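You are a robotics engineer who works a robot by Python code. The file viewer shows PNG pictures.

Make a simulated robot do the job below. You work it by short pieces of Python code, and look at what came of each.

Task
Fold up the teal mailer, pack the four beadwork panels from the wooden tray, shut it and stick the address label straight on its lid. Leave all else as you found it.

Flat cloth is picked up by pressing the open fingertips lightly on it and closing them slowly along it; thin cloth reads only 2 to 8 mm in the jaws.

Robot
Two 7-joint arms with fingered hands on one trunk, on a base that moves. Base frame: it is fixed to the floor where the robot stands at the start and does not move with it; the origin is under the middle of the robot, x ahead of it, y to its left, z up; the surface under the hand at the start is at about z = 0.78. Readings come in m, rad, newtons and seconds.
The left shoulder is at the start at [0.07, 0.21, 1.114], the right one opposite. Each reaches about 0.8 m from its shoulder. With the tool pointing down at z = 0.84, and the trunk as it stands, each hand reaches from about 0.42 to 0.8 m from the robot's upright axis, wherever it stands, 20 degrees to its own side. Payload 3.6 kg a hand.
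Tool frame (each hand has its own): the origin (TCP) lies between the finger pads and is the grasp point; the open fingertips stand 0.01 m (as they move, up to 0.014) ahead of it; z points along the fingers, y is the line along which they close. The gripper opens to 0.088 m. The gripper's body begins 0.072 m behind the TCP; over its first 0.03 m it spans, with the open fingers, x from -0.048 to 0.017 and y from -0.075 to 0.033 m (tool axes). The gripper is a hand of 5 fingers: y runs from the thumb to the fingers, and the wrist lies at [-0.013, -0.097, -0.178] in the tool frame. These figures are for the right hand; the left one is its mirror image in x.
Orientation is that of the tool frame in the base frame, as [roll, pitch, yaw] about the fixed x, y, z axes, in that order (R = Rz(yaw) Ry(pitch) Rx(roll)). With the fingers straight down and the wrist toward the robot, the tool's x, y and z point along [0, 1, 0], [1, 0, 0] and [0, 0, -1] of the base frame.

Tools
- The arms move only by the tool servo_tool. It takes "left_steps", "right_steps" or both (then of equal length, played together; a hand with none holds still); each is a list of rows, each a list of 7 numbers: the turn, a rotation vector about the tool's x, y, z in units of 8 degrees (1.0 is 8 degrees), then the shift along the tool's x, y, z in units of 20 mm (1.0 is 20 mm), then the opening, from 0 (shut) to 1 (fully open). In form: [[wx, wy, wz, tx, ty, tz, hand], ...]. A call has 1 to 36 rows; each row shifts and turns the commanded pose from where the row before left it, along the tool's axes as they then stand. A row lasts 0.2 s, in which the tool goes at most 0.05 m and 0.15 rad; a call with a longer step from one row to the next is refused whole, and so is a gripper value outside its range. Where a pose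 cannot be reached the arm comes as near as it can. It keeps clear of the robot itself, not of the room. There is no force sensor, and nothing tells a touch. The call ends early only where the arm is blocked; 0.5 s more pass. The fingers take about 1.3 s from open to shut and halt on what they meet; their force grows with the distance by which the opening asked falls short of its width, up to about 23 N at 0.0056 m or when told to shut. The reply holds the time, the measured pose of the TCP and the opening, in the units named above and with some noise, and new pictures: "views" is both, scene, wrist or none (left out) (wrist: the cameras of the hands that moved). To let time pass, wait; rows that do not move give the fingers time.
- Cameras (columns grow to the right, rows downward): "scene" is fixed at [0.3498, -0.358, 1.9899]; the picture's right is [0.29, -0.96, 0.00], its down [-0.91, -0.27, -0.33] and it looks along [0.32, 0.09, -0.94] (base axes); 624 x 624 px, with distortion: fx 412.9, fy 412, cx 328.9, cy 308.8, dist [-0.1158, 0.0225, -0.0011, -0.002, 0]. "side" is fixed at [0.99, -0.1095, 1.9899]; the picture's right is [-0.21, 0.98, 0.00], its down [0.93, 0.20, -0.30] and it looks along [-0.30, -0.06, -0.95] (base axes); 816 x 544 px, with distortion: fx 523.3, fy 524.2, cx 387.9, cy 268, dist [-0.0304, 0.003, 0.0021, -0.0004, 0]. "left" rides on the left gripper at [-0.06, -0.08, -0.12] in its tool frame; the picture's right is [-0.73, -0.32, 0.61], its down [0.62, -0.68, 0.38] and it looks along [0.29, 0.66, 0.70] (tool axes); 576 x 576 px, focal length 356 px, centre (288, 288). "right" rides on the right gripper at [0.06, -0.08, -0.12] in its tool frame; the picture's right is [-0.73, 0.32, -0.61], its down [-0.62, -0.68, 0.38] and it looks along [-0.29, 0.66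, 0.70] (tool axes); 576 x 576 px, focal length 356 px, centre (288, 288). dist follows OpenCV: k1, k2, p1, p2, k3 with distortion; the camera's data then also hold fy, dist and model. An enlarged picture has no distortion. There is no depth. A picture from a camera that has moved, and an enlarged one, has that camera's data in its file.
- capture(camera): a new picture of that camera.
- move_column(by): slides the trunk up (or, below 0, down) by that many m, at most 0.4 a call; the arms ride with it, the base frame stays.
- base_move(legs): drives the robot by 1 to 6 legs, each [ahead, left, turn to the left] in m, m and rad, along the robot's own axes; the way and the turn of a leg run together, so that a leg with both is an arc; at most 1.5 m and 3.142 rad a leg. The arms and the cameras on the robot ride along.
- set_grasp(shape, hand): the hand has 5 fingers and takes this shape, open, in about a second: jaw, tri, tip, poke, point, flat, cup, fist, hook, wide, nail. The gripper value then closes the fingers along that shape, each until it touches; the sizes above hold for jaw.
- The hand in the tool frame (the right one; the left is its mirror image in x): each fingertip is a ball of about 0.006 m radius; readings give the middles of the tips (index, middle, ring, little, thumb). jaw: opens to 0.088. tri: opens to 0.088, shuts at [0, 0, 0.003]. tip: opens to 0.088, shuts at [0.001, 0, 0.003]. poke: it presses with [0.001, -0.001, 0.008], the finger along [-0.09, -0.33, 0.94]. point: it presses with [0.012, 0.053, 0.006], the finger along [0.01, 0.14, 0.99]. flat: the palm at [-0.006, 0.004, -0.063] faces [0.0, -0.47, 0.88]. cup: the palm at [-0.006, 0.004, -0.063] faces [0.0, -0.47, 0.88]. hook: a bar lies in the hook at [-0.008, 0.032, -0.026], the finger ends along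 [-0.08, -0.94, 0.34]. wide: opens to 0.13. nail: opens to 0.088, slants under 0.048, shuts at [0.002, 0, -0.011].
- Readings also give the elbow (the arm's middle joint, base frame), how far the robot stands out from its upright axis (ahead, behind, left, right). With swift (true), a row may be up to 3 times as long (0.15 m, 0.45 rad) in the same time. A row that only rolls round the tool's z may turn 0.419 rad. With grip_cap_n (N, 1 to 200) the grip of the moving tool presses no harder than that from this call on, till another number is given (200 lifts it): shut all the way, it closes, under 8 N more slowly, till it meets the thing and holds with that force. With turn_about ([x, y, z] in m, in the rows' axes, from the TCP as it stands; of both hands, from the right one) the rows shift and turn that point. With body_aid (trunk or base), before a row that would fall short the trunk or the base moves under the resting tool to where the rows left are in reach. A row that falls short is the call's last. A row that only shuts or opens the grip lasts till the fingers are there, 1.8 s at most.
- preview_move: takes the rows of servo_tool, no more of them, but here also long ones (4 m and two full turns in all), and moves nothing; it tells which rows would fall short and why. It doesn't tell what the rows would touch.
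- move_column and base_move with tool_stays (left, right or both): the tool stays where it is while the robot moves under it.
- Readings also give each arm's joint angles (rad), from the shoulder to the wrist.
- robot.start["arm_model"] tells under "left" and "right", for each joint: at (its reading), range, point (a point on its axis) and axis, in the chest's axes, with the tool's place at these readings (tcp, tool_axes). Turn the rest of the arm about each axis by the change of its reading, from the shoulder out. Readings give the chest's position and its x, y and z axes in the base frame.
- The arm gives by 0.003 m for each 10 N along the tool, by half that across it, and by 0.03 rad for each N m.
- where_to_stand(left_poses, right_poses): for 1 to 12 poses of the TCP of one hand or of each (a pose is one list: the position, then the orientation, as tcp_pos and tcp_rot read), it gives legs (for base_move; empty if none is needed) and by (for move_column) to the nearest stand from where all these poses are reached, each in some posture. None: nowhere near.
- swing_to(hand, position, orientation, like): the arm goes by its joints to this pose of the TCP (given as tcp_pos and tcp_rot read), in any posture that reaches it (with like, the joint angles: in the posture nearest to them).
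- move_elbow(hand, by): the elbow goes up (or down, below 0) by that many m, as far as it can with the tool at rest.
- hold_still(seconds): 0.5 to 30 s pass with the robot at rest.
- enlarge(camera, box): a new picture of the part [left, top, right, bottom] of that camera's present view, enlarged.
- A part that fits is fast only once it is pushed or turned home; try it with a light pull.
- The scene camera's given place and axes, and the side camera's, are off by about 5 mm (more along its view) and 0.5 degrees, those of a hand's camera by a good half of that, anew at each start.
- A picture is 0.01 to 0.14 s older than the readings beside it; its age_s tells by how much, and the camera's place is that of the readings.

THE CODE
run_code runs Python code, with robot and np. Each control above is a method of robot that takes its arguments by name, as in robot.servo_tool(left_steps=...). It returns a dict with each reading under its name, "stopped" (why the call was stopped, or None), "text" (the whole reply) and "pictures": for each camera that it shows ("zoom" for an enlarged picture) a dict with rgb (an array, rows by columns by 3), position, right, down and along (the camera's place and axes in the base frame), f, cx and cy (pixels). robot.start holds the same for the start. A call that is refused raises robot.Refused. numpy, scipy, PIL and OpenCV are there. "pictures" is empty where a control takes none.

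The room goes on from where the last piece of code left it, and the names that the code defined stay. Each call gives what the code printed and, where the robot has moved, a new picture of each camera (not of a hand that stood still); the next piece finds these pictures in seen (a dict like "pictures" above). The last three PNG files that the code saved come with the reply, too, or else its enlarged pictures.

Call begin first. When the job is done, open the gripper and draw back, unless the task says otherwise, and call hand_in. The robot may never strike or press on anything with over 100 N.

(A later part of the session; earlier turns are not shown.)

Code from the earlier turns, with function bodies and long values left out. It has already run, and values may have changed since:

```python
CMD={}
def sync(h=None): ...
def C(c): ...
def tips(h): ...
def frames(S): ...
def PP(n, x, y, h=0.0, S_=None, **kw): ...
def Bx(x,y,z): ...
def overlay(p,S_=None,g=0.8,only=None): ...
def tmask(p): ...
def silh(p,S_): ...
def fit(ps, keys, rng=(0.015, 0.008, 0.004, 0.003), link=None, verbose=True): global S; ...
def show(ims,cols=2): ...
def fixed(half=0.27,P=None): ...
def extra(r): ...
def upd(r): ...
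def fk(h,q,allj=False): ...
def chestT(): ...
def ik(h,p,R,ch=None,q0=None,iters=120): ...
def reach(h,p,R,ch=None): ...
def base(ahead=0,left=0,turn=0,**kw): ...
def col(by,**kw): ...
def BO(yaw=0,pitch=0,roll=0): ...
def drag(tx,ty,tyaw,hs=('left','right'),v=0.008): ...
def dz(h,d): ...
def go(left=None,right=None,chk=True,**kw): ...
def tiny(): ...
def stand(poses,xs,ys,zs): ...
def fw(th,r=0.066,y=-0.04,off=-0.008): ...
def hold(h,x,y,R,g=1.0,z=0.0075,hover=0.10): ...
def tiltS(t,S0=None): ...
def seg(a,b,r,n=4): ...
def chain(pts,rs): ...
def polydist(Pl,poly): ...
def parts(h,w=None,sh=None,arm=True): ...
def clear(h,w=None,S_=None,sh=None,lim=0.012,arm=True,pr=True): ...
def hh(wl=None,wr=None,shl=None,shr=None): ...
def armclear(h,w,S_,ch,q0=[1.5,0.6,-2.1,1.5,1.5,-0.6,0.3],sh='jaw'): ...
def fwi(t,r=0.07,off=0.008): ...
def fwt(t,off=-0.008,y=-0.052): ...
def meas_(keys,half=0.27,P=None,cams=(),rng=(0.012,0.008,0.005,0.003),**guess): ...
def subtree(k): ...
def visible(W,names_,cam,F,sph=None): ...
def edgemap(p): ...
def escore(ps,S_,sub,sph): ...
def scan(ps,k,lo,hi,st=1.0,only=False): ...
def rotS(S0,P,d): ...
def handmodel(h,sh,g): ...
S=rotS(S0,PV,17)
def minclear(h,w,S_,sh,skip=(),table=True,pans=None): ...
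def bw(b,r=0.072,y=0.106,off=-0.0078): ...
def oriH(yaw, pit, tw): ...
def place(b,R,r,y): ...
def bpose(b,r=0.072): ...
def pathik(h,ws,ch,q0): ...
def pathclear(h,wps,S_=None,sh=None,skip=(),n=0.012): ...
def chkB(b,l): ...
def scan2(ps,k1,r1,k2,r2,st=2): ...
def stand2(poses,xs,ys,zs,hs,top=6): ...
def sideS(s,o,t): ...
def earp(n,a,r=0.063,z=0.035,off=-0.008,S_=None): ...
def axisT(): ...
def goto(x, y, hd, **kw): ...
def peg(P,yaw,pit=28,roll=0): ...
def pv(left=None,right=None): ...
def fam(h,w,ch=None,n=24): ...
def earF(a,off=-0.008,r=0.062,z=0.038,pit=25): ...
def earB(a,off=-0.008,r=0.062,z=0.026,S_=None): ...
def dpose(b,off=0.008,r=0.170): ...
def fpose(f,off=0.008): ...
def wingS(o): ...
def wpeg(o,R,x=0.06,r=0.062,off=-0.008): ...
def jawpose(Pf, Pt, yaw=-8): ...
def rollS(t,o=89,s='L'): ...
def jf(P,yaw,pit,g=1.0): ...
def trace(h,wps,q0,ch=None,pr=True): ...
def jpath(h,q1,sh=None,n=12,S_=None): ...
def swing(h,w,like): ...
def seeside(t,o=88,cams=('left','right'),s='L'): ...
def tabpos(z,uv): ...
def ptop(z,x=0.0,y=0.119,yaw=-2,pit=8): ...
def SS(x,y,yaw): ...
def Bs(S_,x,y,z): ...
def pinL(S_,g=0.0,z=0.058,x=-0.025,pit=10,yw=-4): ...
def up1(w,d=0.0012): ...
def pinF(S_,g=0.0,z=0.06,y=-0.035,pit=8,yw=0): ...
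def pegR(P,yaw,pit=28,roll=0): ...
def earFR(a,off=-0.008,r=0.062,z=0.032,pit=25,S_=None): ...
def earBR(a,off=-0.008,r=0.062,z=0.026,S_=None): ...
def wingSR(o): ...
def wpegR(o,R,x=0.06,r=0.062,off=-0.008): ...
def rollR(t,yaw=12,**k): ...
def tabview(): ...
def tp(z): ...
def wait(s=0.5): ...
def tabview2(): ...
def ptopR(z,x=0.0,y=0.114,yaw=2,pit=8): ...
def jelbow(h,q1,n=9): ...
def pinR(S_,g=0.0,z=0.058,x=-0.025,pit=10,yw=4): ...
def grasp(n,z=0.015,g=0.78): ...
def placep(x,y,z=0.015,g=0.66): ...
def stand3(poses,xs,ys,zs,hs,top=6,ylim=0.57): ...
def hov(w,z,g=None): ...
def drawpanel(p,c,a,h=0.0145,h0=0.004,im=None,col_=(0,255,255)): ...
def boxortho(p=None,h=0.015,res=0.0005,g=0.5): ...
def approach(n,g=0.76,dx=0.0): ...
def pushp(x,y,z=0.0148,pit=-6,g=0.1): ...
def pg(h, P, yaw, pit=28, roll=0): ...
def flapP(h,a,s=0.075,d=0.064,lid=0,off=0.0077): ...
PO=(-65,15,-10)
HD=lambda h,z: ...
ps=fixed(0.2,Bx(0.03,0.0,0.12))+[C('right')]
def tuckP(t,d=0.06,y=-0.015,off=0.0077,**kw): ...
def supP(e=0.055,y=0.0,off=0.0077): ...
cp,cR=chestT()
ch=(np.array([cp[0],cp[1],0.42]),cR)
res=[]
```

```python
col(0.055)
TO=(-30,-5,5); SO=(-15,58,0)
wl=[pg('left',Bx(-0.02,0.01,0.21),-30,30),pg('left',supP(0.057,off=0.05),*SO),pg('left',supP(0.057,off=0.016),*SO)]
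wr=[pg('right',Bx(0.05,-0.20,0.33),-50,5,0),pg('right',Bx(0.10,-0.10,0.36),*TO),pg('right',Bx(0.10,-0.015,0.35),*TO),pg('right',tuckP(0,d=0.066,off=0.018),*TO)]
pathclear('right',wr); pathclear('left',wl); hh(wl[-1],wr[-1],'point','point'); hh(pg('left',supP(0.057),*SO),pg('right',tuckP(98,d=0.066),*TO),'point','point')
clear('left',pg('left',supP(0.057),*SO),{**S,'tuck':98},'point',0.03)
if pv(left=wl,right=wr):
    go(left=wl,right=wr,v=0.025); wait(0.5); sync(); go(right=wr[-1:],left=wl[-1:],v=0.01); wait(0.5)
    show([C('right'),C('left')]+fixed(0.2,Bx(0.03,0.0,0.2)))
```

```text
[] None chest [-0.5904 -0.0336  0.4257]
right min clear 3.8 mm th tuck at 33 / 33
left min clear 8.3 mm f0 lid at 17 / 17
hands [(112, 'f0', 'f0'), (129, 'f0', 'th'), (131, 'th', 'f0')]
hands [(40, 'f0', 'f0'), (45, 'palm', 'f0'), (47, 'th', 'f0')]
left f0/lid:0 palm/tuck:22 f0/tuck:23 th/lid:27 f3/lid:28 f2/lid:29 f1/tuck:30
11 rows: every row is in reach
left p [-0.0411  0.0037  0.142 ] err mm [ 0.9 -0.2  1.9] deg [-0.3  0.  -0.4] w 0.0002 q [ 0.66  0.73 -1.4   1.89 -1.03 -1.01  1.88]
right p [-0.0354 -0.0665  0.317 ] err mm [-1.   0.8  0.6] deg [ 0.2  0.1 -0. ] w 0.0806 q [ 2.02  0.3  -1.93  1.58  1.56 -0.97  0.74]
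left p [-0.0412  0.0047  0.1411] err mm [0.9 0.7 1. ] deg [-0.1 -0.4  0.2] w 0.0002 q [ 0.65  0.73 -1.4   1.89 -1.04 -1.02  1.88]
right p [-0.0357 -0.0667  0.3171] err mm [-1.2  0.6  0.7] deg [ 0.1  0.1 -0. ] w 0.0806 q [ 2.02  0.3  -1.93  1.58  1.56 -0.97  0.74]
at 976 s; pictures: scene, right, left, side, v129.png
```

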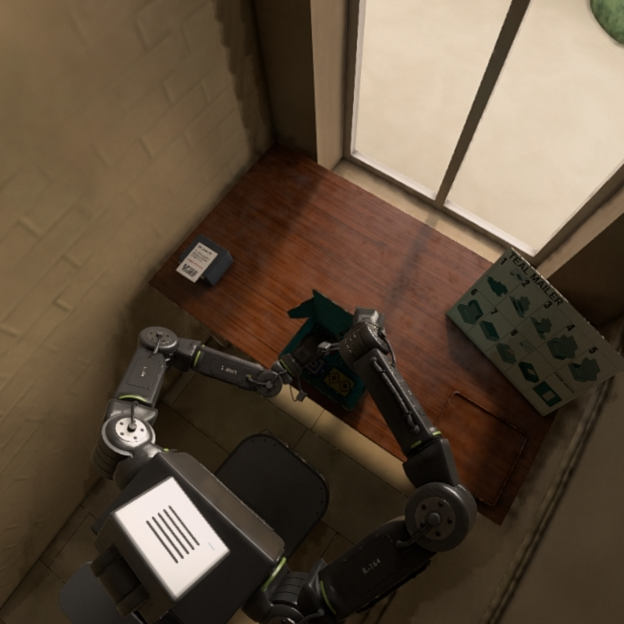

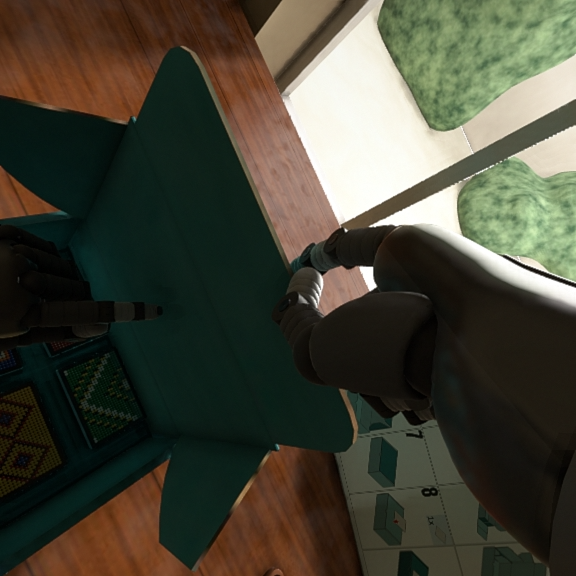

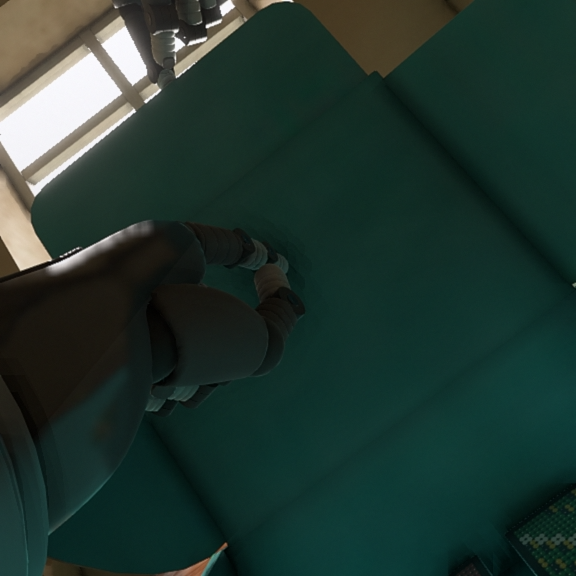

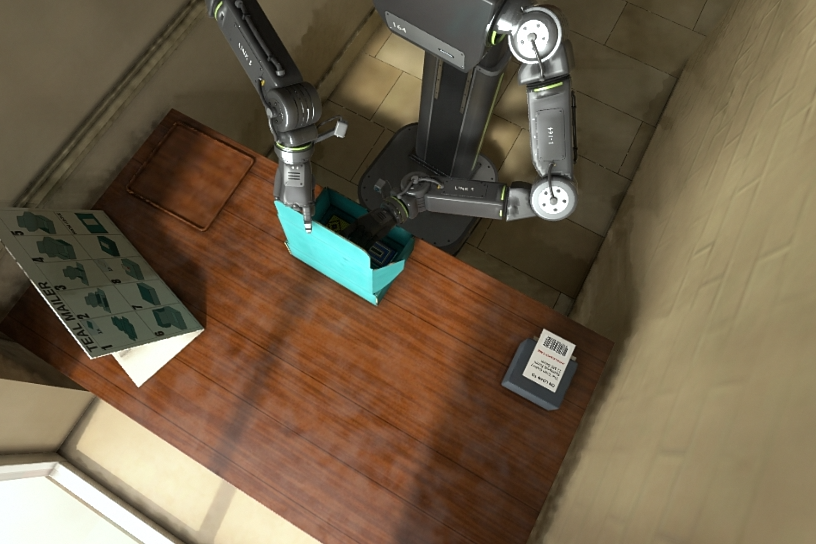

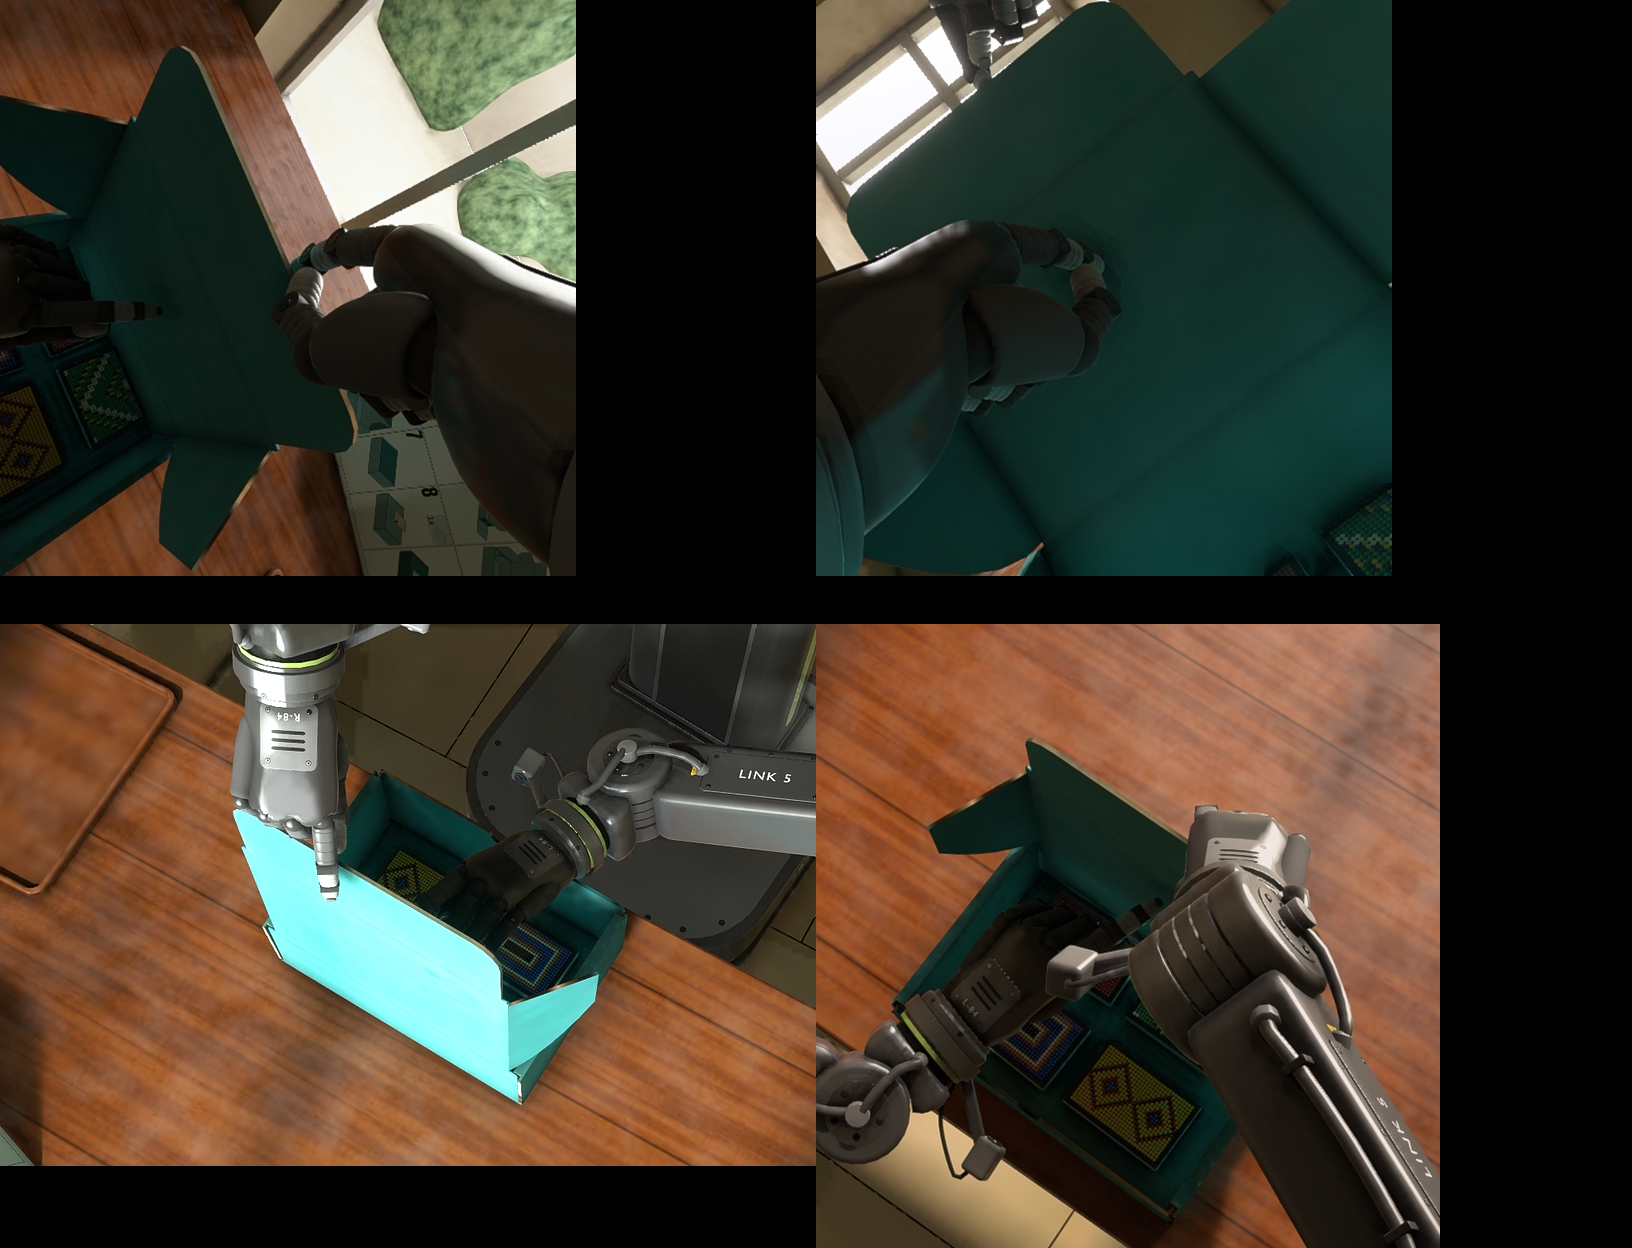

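```python
go(left=[pg('left',supP(0.055,y=-0.008,off=0.009),*SO)],v=0.006)
go(right=[pg('right',tuckP(t,d=0.066,y=-0.012),*TO) for t in (0,12,24,36,48)],v=0.01); wait(0.5)
ps=fixed(0.2,Bx(0.03,0.0,0.16))+[C('right'),C('left')]
scan(ps,'tuck',10,70);  fit(ps,['x','y','yaw','B','lid','tuck'],rng=(0.008,0.005,0.003))
R_,t_=frames(S)['tuck']; print('tip in tuck',(tips('right')[0]-t_)@R_); R_,t_=frames(S)['lid']; print('tip in lid',(tips('left')[0]-t_)@R_)
show([overlay(p) for p in ps])
```

```text
left p [-0.0357 -0.0052  0.1421] err mm [-0.3 -0.9 -0.4] deg [-0.1 -0.4  0.3] w 0.0002 q [ 0.66  0.7  -1.39  1.86 -1.02 -1.02  1.87]
right p [-0.095  -0.0601  0.297 ] err mm [0.2 1.6 0.3] deg [ 0.3 -0.4 -0.1] w 0.0806 q [ 2.08  0.36 -1.97  1.86  1.43 -0.96  1.  ]
tuck=48.0(0.17/0.10) {'x': -0.0558, 'y': -0.0146, 'yaw': -3.4, 'B': 90.6, 'lid': 15.1, 'tuck': 23.1} n 884 med mm 1.07
tip in tuck [ 0.3881 -0.0118 -0.0062]
tip in lid [ 0.2732 -0.0075  0.009 ]
at 980 s; pictures: scene, right, left, side, v130.png
```

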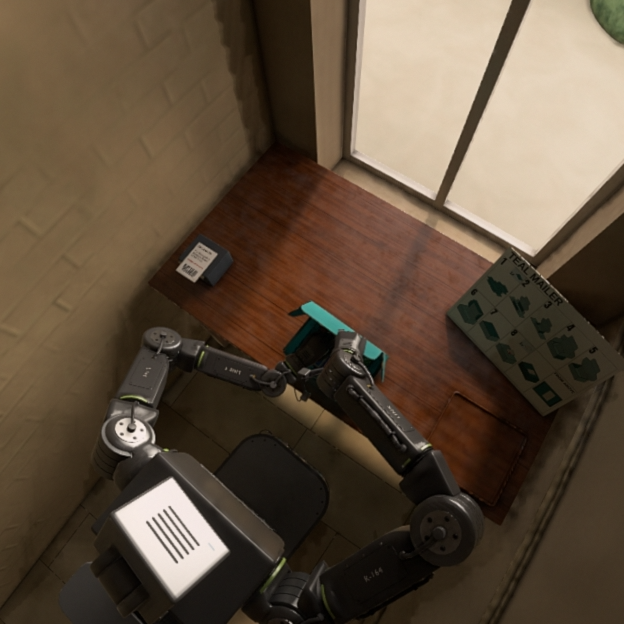

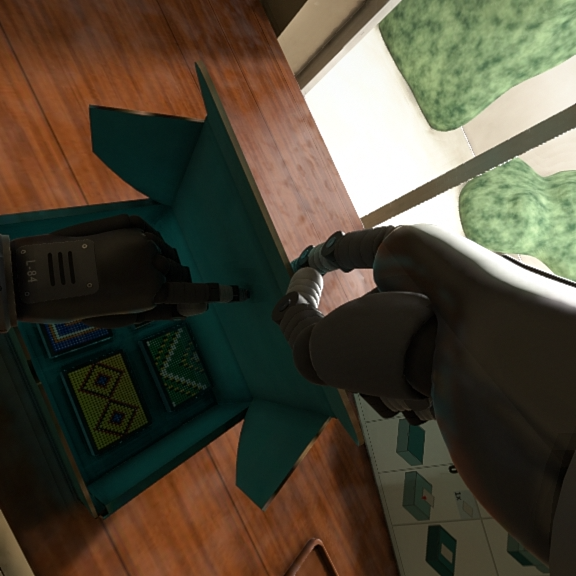

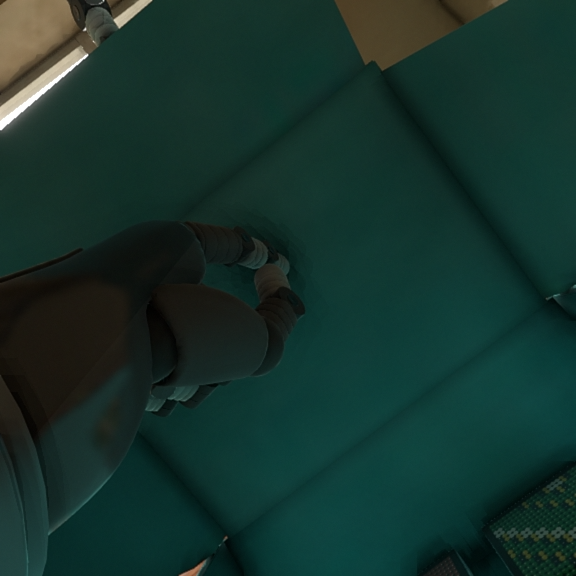

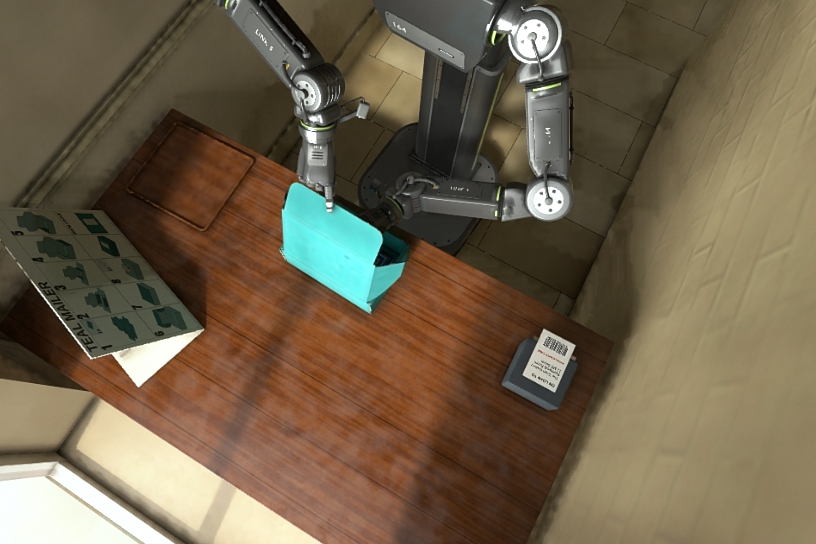

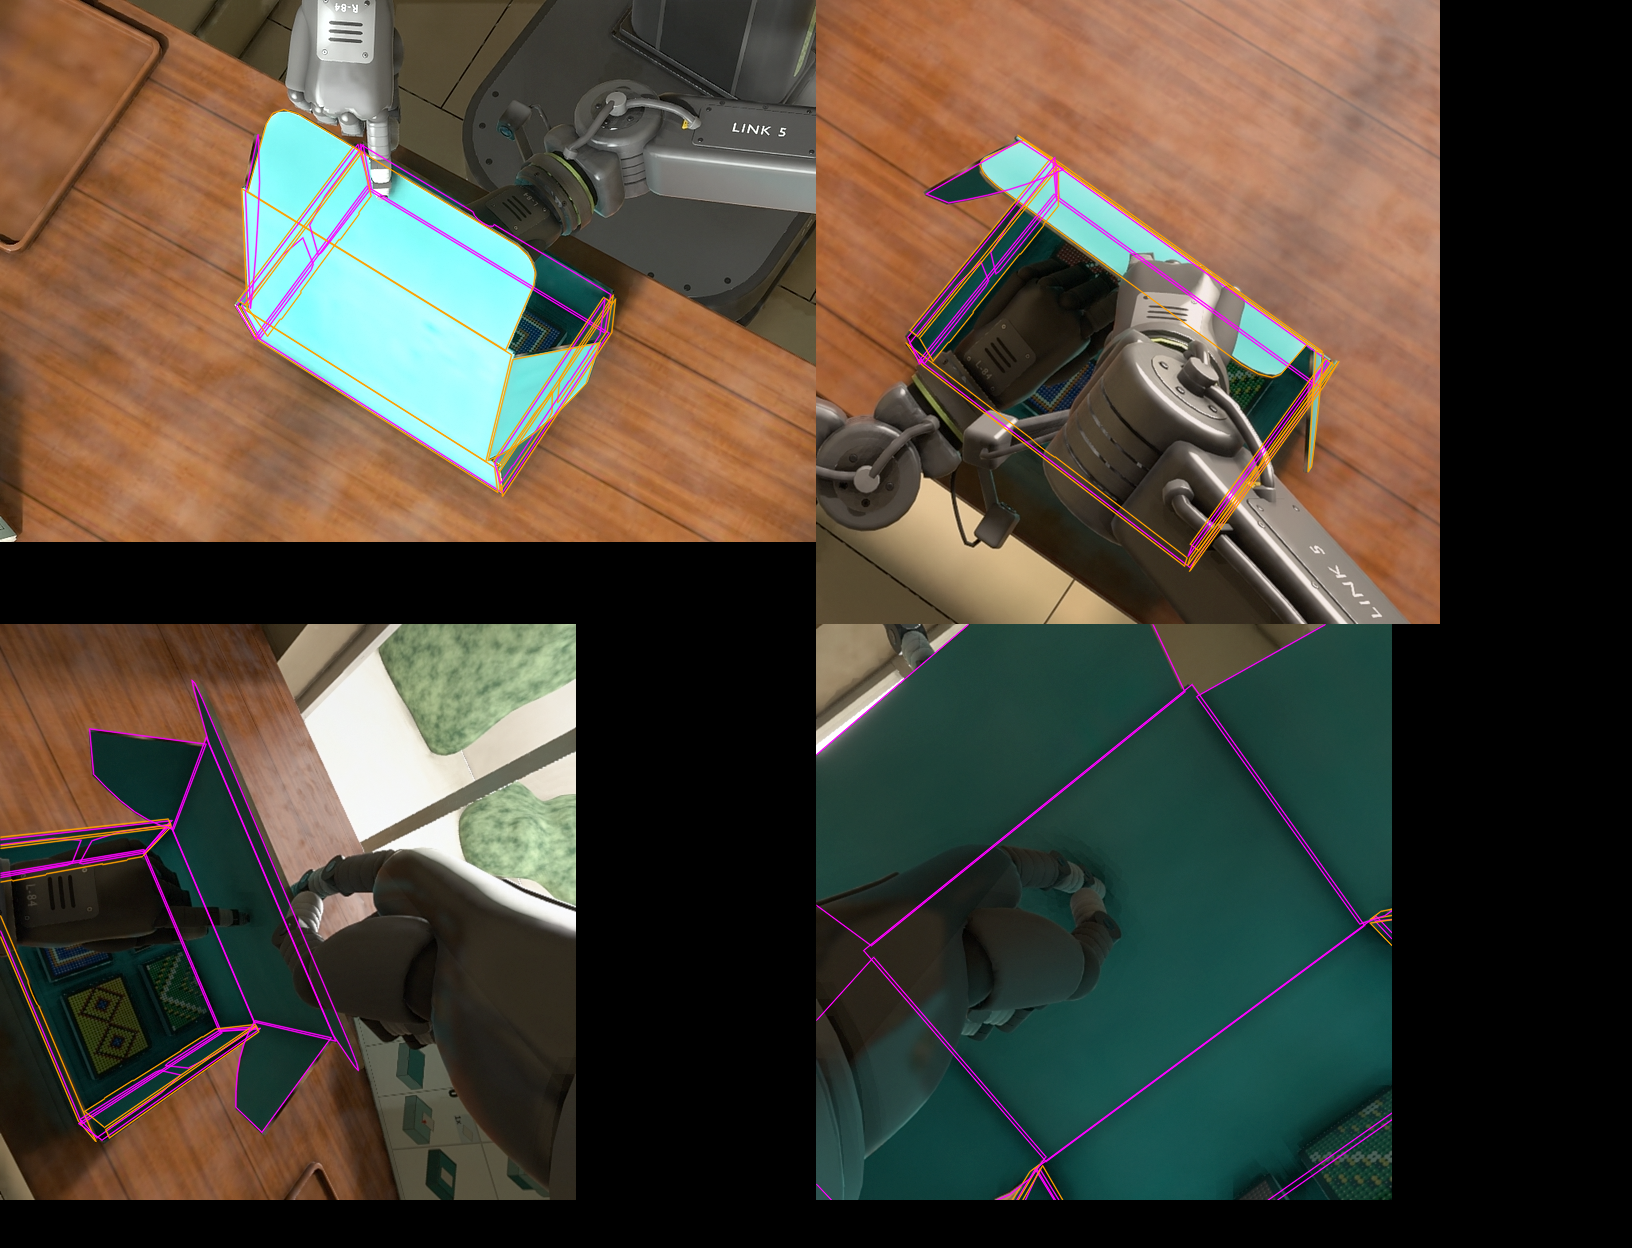

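```python
S['B']=90.0; S['lid']=15.7
go(right=[pg('right',tuckP(t,d=d,y=-0.010,off=0.007),*TO) for t,d in ((32,0.062),(44,0.059),(56,0.057))],v=0.008); wait(0.5)
ps=fixed(0.2,Bx(0.03,0.0,0.16))+[C('right'),C('left')]
S['tuck']=52; fit(ps,['x','y','yaw','B','lid','tuck'],rng=(0.012,0.008,0.005,0.003))
R_,t_=frames(S)['tuck']; print('tip in tuck',(tips('right')[0]-t_)@R_); R_,t_=frames(S)['lid']; print('tip in lid',(tips('left')[0]-t_)@R_)
clear('left',None,{**S,'tuck':90},'point',0.02)
show([overlay(p) for p in ps])
```

```text
right p [-0.113  -0.0576  0.2689] err mm [-0.2  0.6  0.6] deg [ 0.2 -0.9  0. ] w 0.0804 q [ 2.04  0.35 -2.    1.94  1.31 -0.96  1.15]
{'x': -0.0543, 'y': -0.0141, 'yaw': -3.0, 'B': 90.2, 'lid': 15.5, 'tuck': 56.0} n 917 med mm 1.09
tip in tuck [ 0.3846 -0.0108 -0.0072]
tip in lid [ 0.2777 -0.0074  0.0092]
left f0/lid:0 palm/tuck:9 f0/tuck:12 f1/tuck:19 f2/tuck:20
at 982 s; pictures: scene, right, side, v131.png
```

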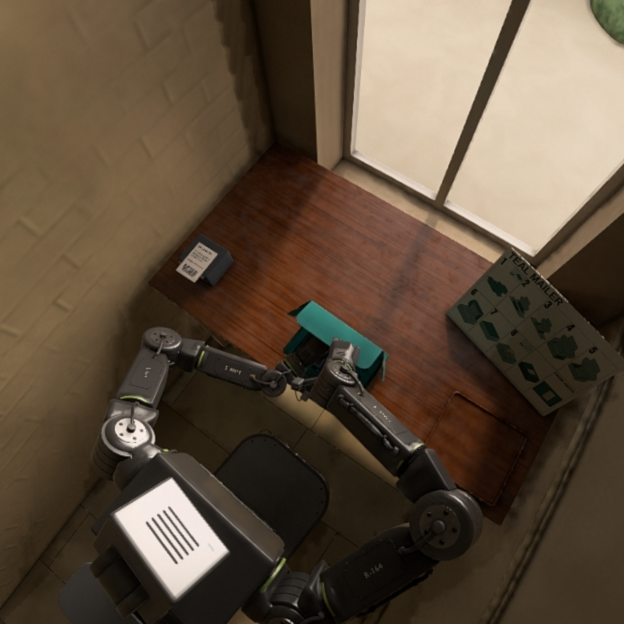

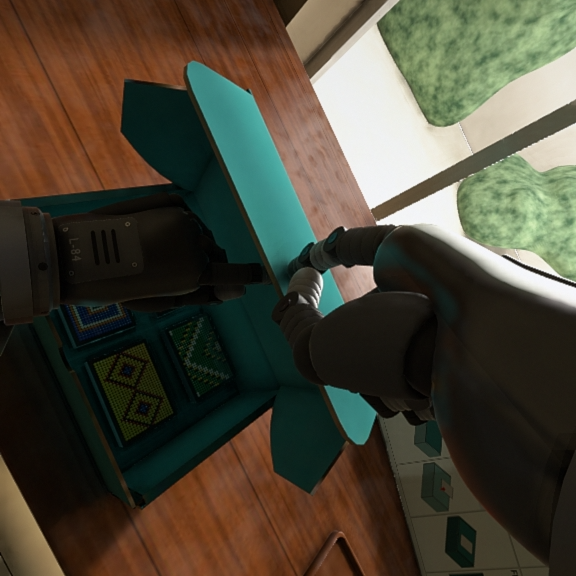

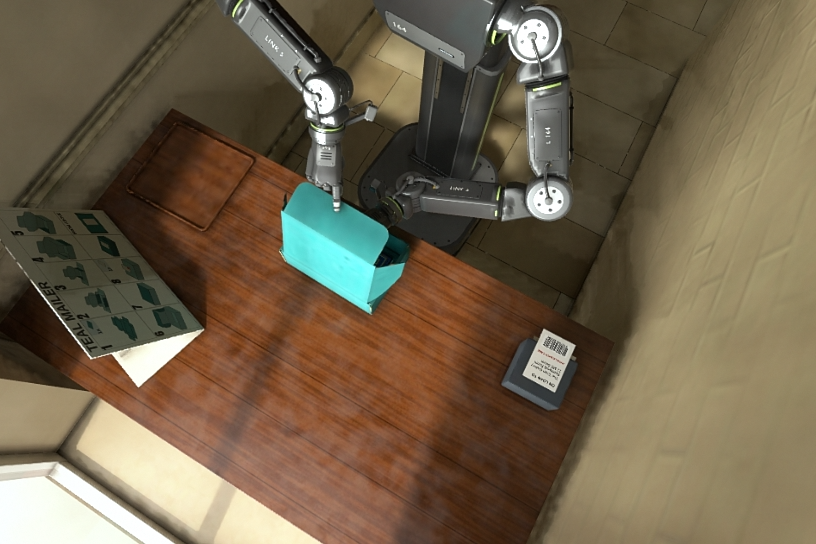

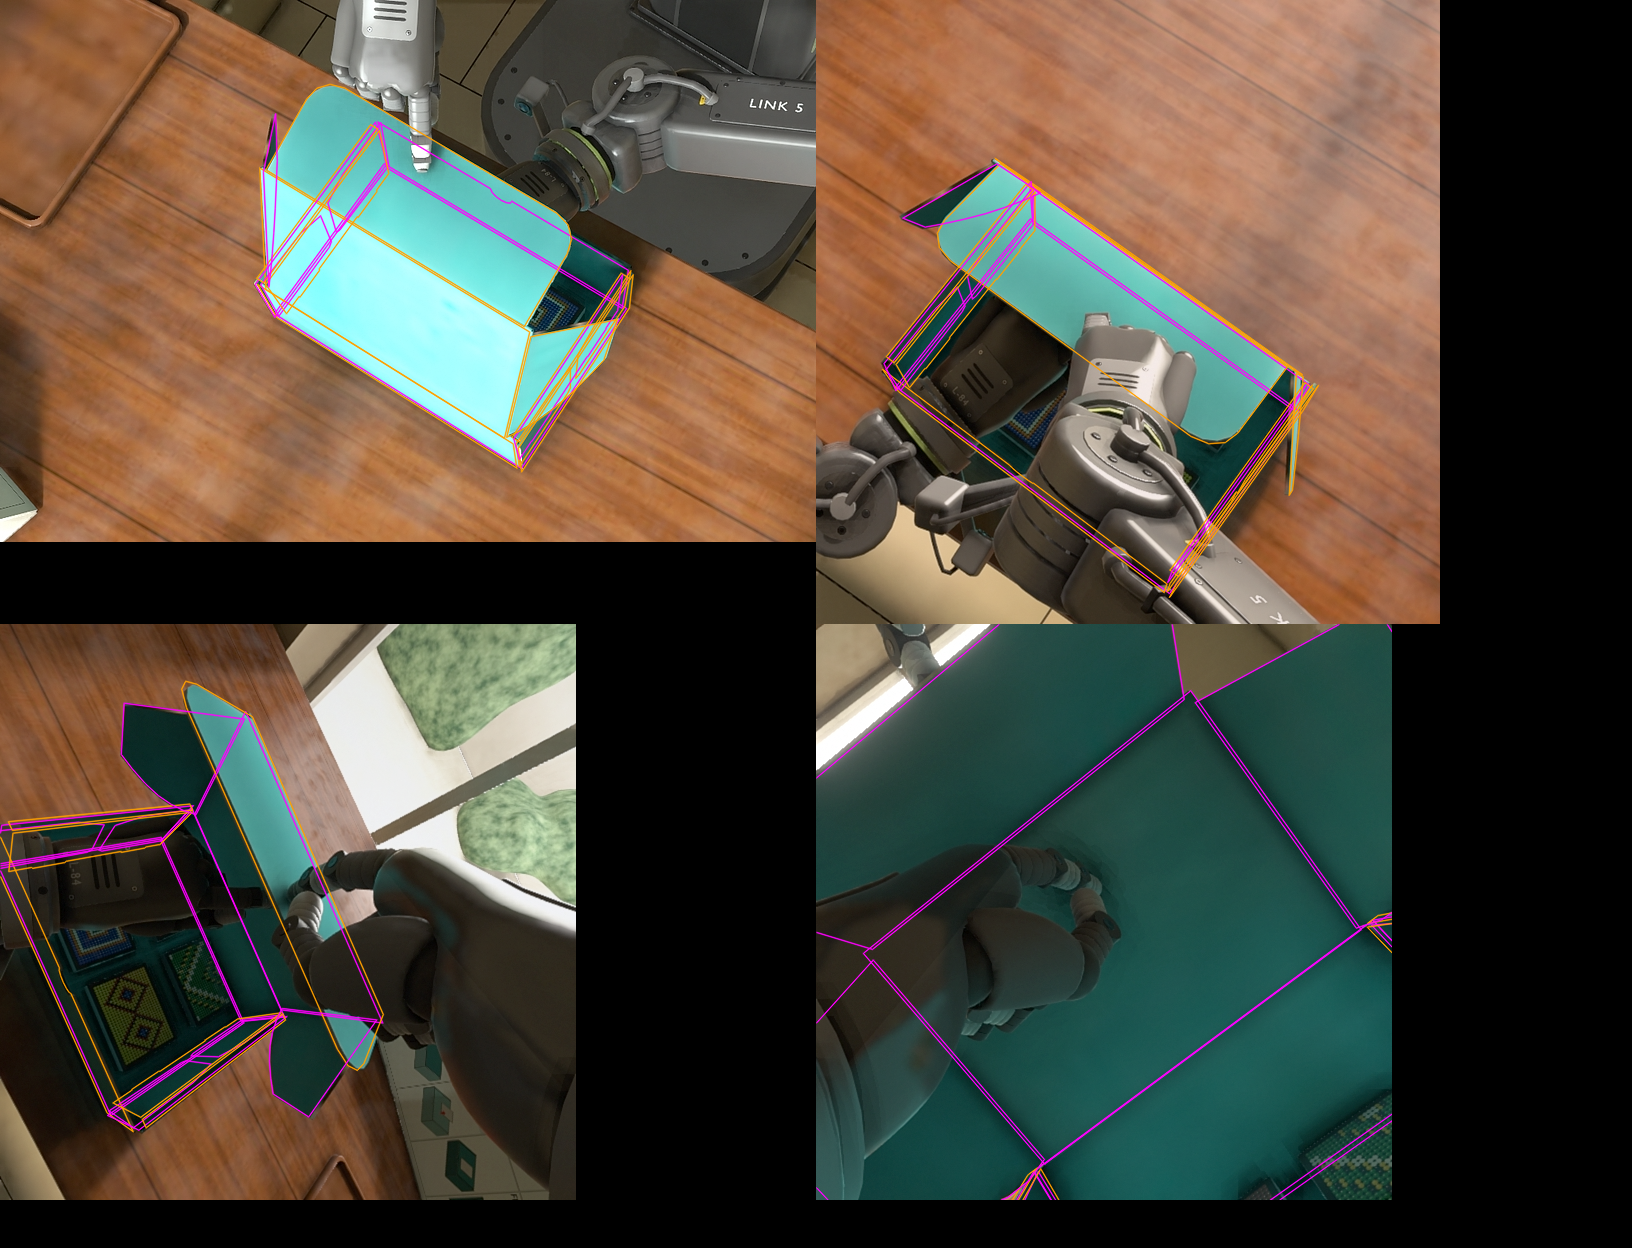

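```python
go(right=[pg('right',tuckP(t,d=d,y=-0.010,off=0.007),*TO) for t,d in ((66,0.059),(76,0.058))],v=0.008)
p0=CMD['left'][0]
go(left=[(p0+[-0.02,0,-0.004],),(p0+[-0.09,0.02,0.0],)],v=0.02)
go(right=[pg('right',tuckP(t,d=d,y=-0.010,off=0.007,lid=l),*TO) for t,d,l in ((86,0.058,14),(97,0.058,12))],v=0.008); wait(0.5)
ps=fixed(0.2,Bx(0.03,0.0,0.16))+[C('right'),C('left')]
S['tuck']=96; S['lid']=12; fit(ps,['x','y','yaw','B','lid','tuck','F'],rng=(0.012,0.008,0.005,0.003))
show([overlay(p) for p in ps])
```

```text
right p [-0.1173 -0.0587  0.249 ] err mm [ 0.3 -0.9 -0.1] deg [ 0.3 -0.6 -0.1] w 0.0002 q [ 2.01  0.34 -2.02  1.96  1.25 -0.95  1.19]
left p [-0.125   0.0148  0.1422] err mm [ 0.5 -0.9 -0.3] deg [-0.1 -0.4  0.2] w 0.0 q [ 0.51  0.82 -1.45  2.13 -1.14 -1.17  1.8 ]
right p [-0.1074 -0.0561  0.2335] err mm [-0.4  2.3 -0.2] deg [ 0.1 -0.6  0.2] w 0.0 q [ 1.97  0.32 -2.05  1.92  1.22 -0.91  1.18]
{'x': -0.0542, 'y': -0.0136, 'yaw': -2.8, 'B': 90.3, 'lid': 12.2, 'tuck': 96.2, 'F': 85.9} n 882 med mm 1.19
at 987 s; pictures: scene, right, left, side, v132.png
```

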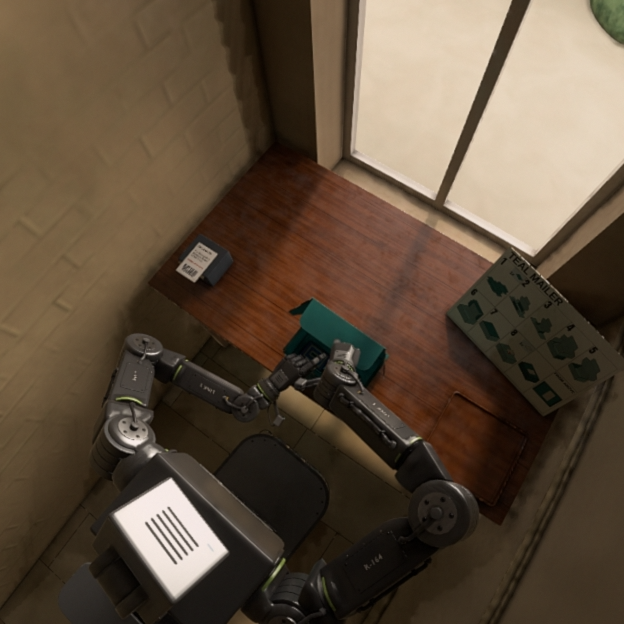

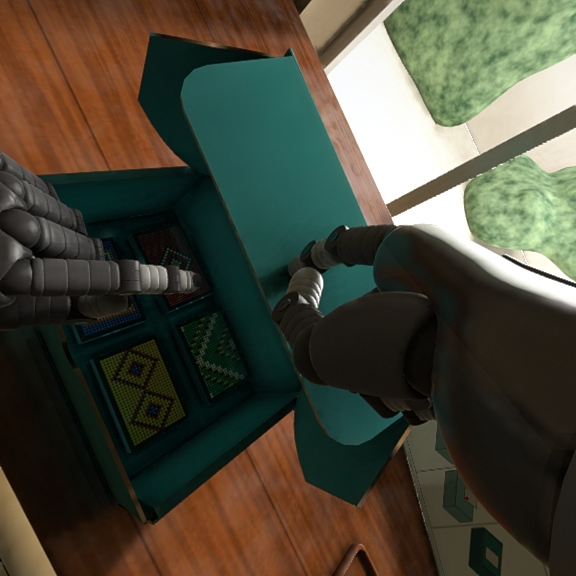

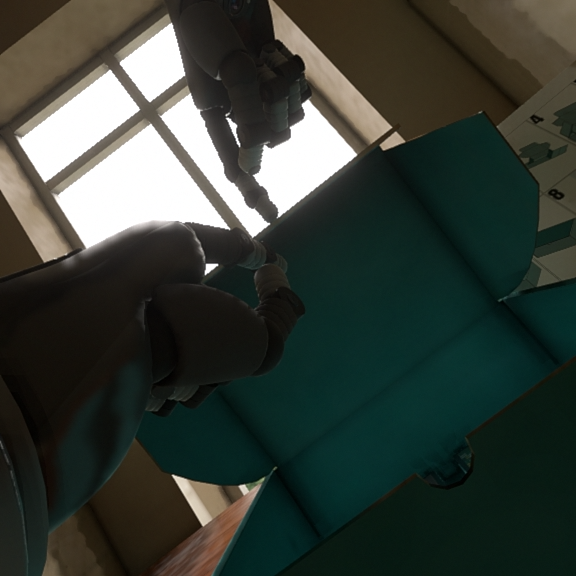

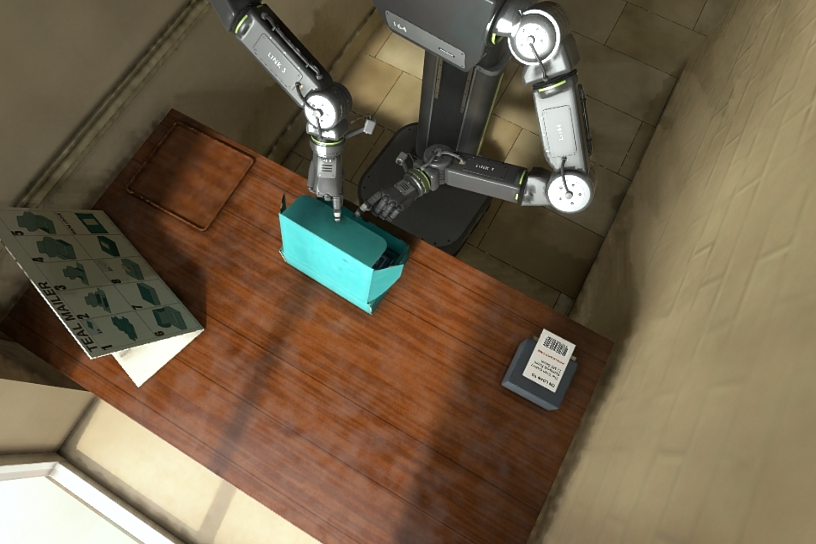

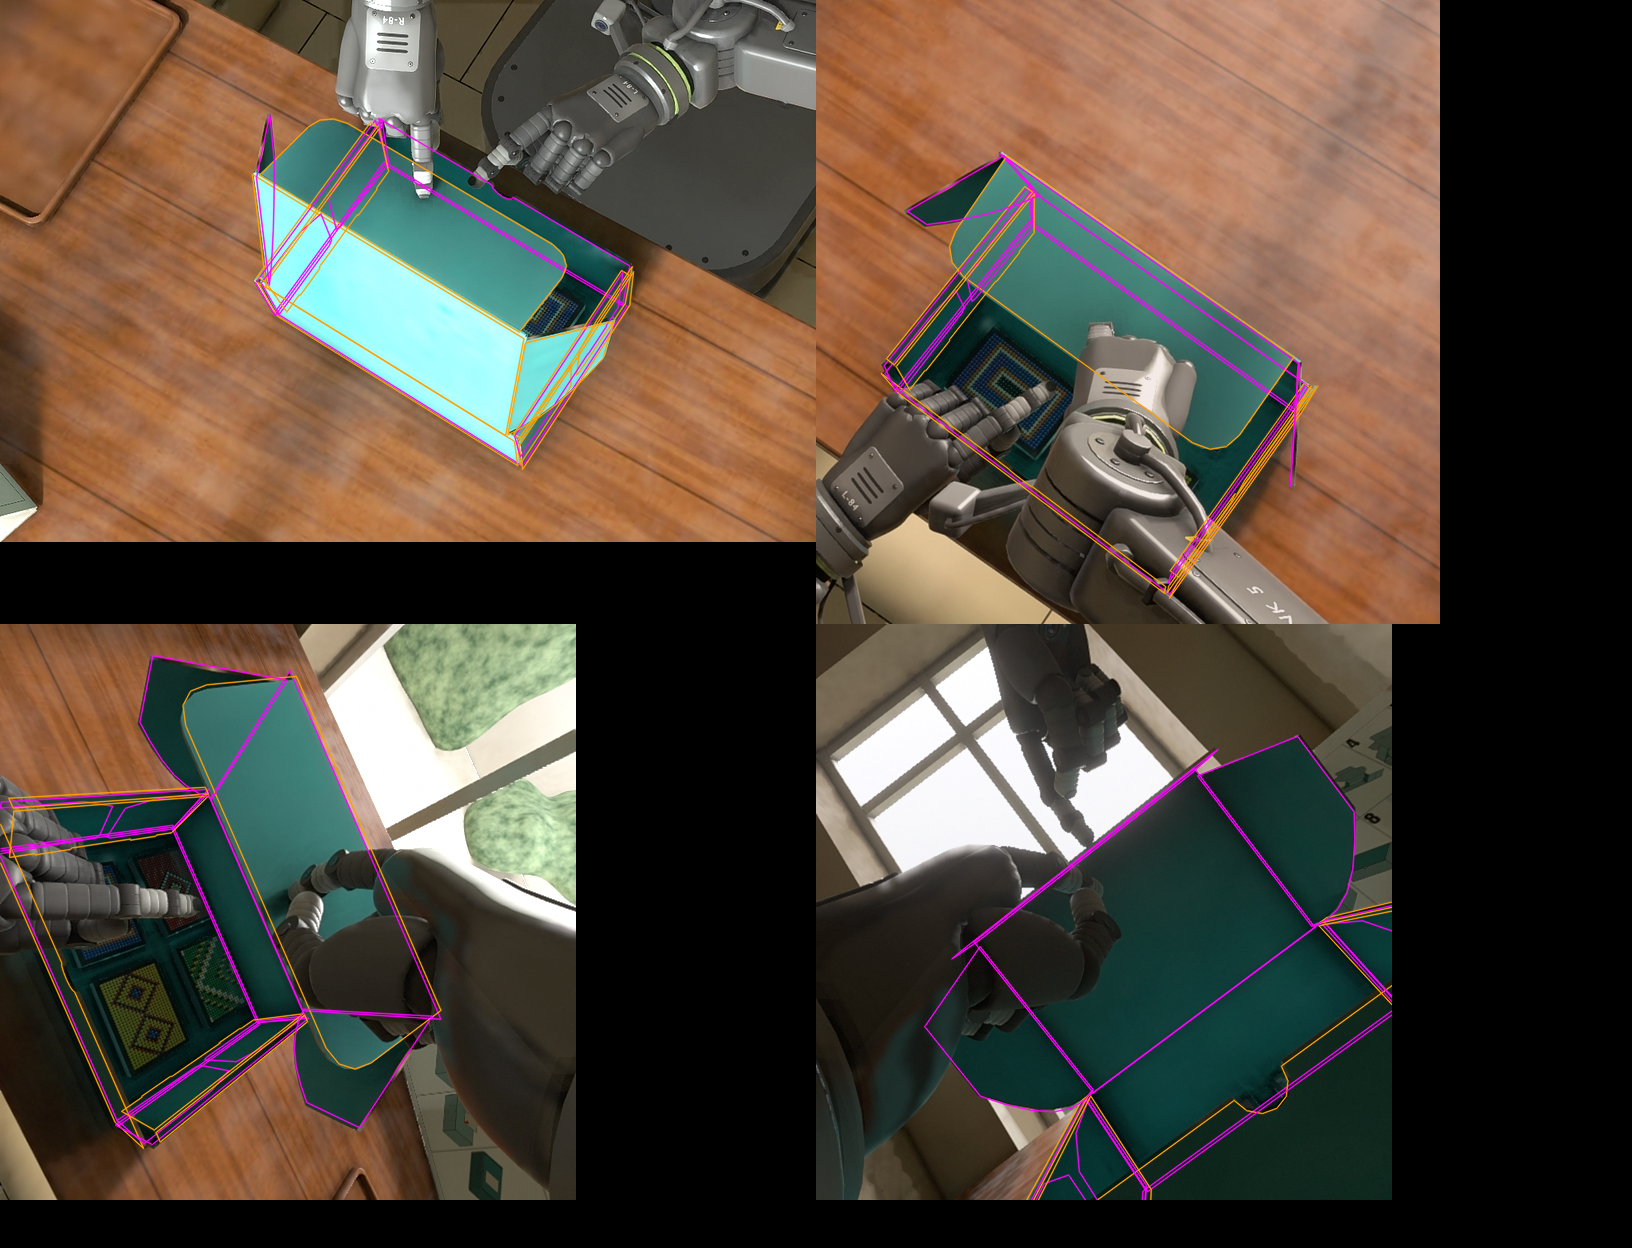

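```python
go(right=[pg('right',tuckP(t,d=0.058,y=-0.010,off=o,lid=l),*TO) for t,o,l in ((82,0.0075,11),(68,0.008,10),(56,0.011,9),(48,0.025,8))],v=0.012)
QO=(-72,25,0)
wl=[pg('left',Bx(-0.09,0.06,0.20),-30,30),pg('left',Bx(-0.07,0.17,0.20),-55,20),pg('left',Bx(0.0,0.21,0.20),*QO)]
wr=[pg('right',Bx(-0.02,-0.10,0.32),*TO),pg('right',Bx(-0.02,-0.20,0.29),-55,10),pg('right',Bx(0.0,-0.21,0.20),*QO)]
S_={**S,'tuck':62,'lid':9}
pathclear('left',wl,S_); pathclear('right',wr,S_)
if pv(left=wl,right=wr):
    go(left=wl,right=wr,v=0.025); wait(0.5)
    ps=fixed(0.2,Bx(0.03,0.0,0.14))+[C('right'),C('left')]
    S['tuck']=62; S['lid']=9; scan(ps,'lid',0,20); scan(ps,'tuck',45,80); fit(ps,['x','y','yaw','B','lid','tuck','F','dL','dR'],rng=(0.012,0.008,0.005,0.003))
    show([overlay(p) for p in ps])
```

```text
right p [-0.0733 -0.0588  0.3011] err mm [0.4 0.8 0.1] deg [ 0.  -0.2  0. ] w 0.0 q [ 2.05  0.32 -1.96  1.76  1.47 -0.96  0.93]
left min clear 43.4 mm f0 dL at 24 / 27
right min clear 33.8 mm f0 tuck at 1 / 30
11 rows: every row is in reach
left p [-0.0478  0.2445  0.1779] err mm [-2.8 -2.   0.7] deg [-0.1 -0.3  0.1] w 0.0 q [ 1.18  1.24 -1.45  1.36  2.66 -1.02 -1.61]
right p [-0.0697 -0.2732  0.1759] err mm [ 0.9  0.2 -1.3] deg [ 0.1 -0.5  0.1] w 0.0 q [ 1.3   1.03 -1.6   1.5   2.59 -0.78 -1.47]
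lid=3.0(0.31/0.12) tuck=64.0(0.34/0.21) {'x': -0.0534, 'y': -0.0135, 'yaw': -2.7, 'B': 90.6, 'lid': 3.1, 'tuck': 65.2, 'F': 85.3, 'dL': 59.9, 'dR': 59.1} n 1144 med mm 1.27
at 994 s; pictures: scene, right, left, side, v133.png
```

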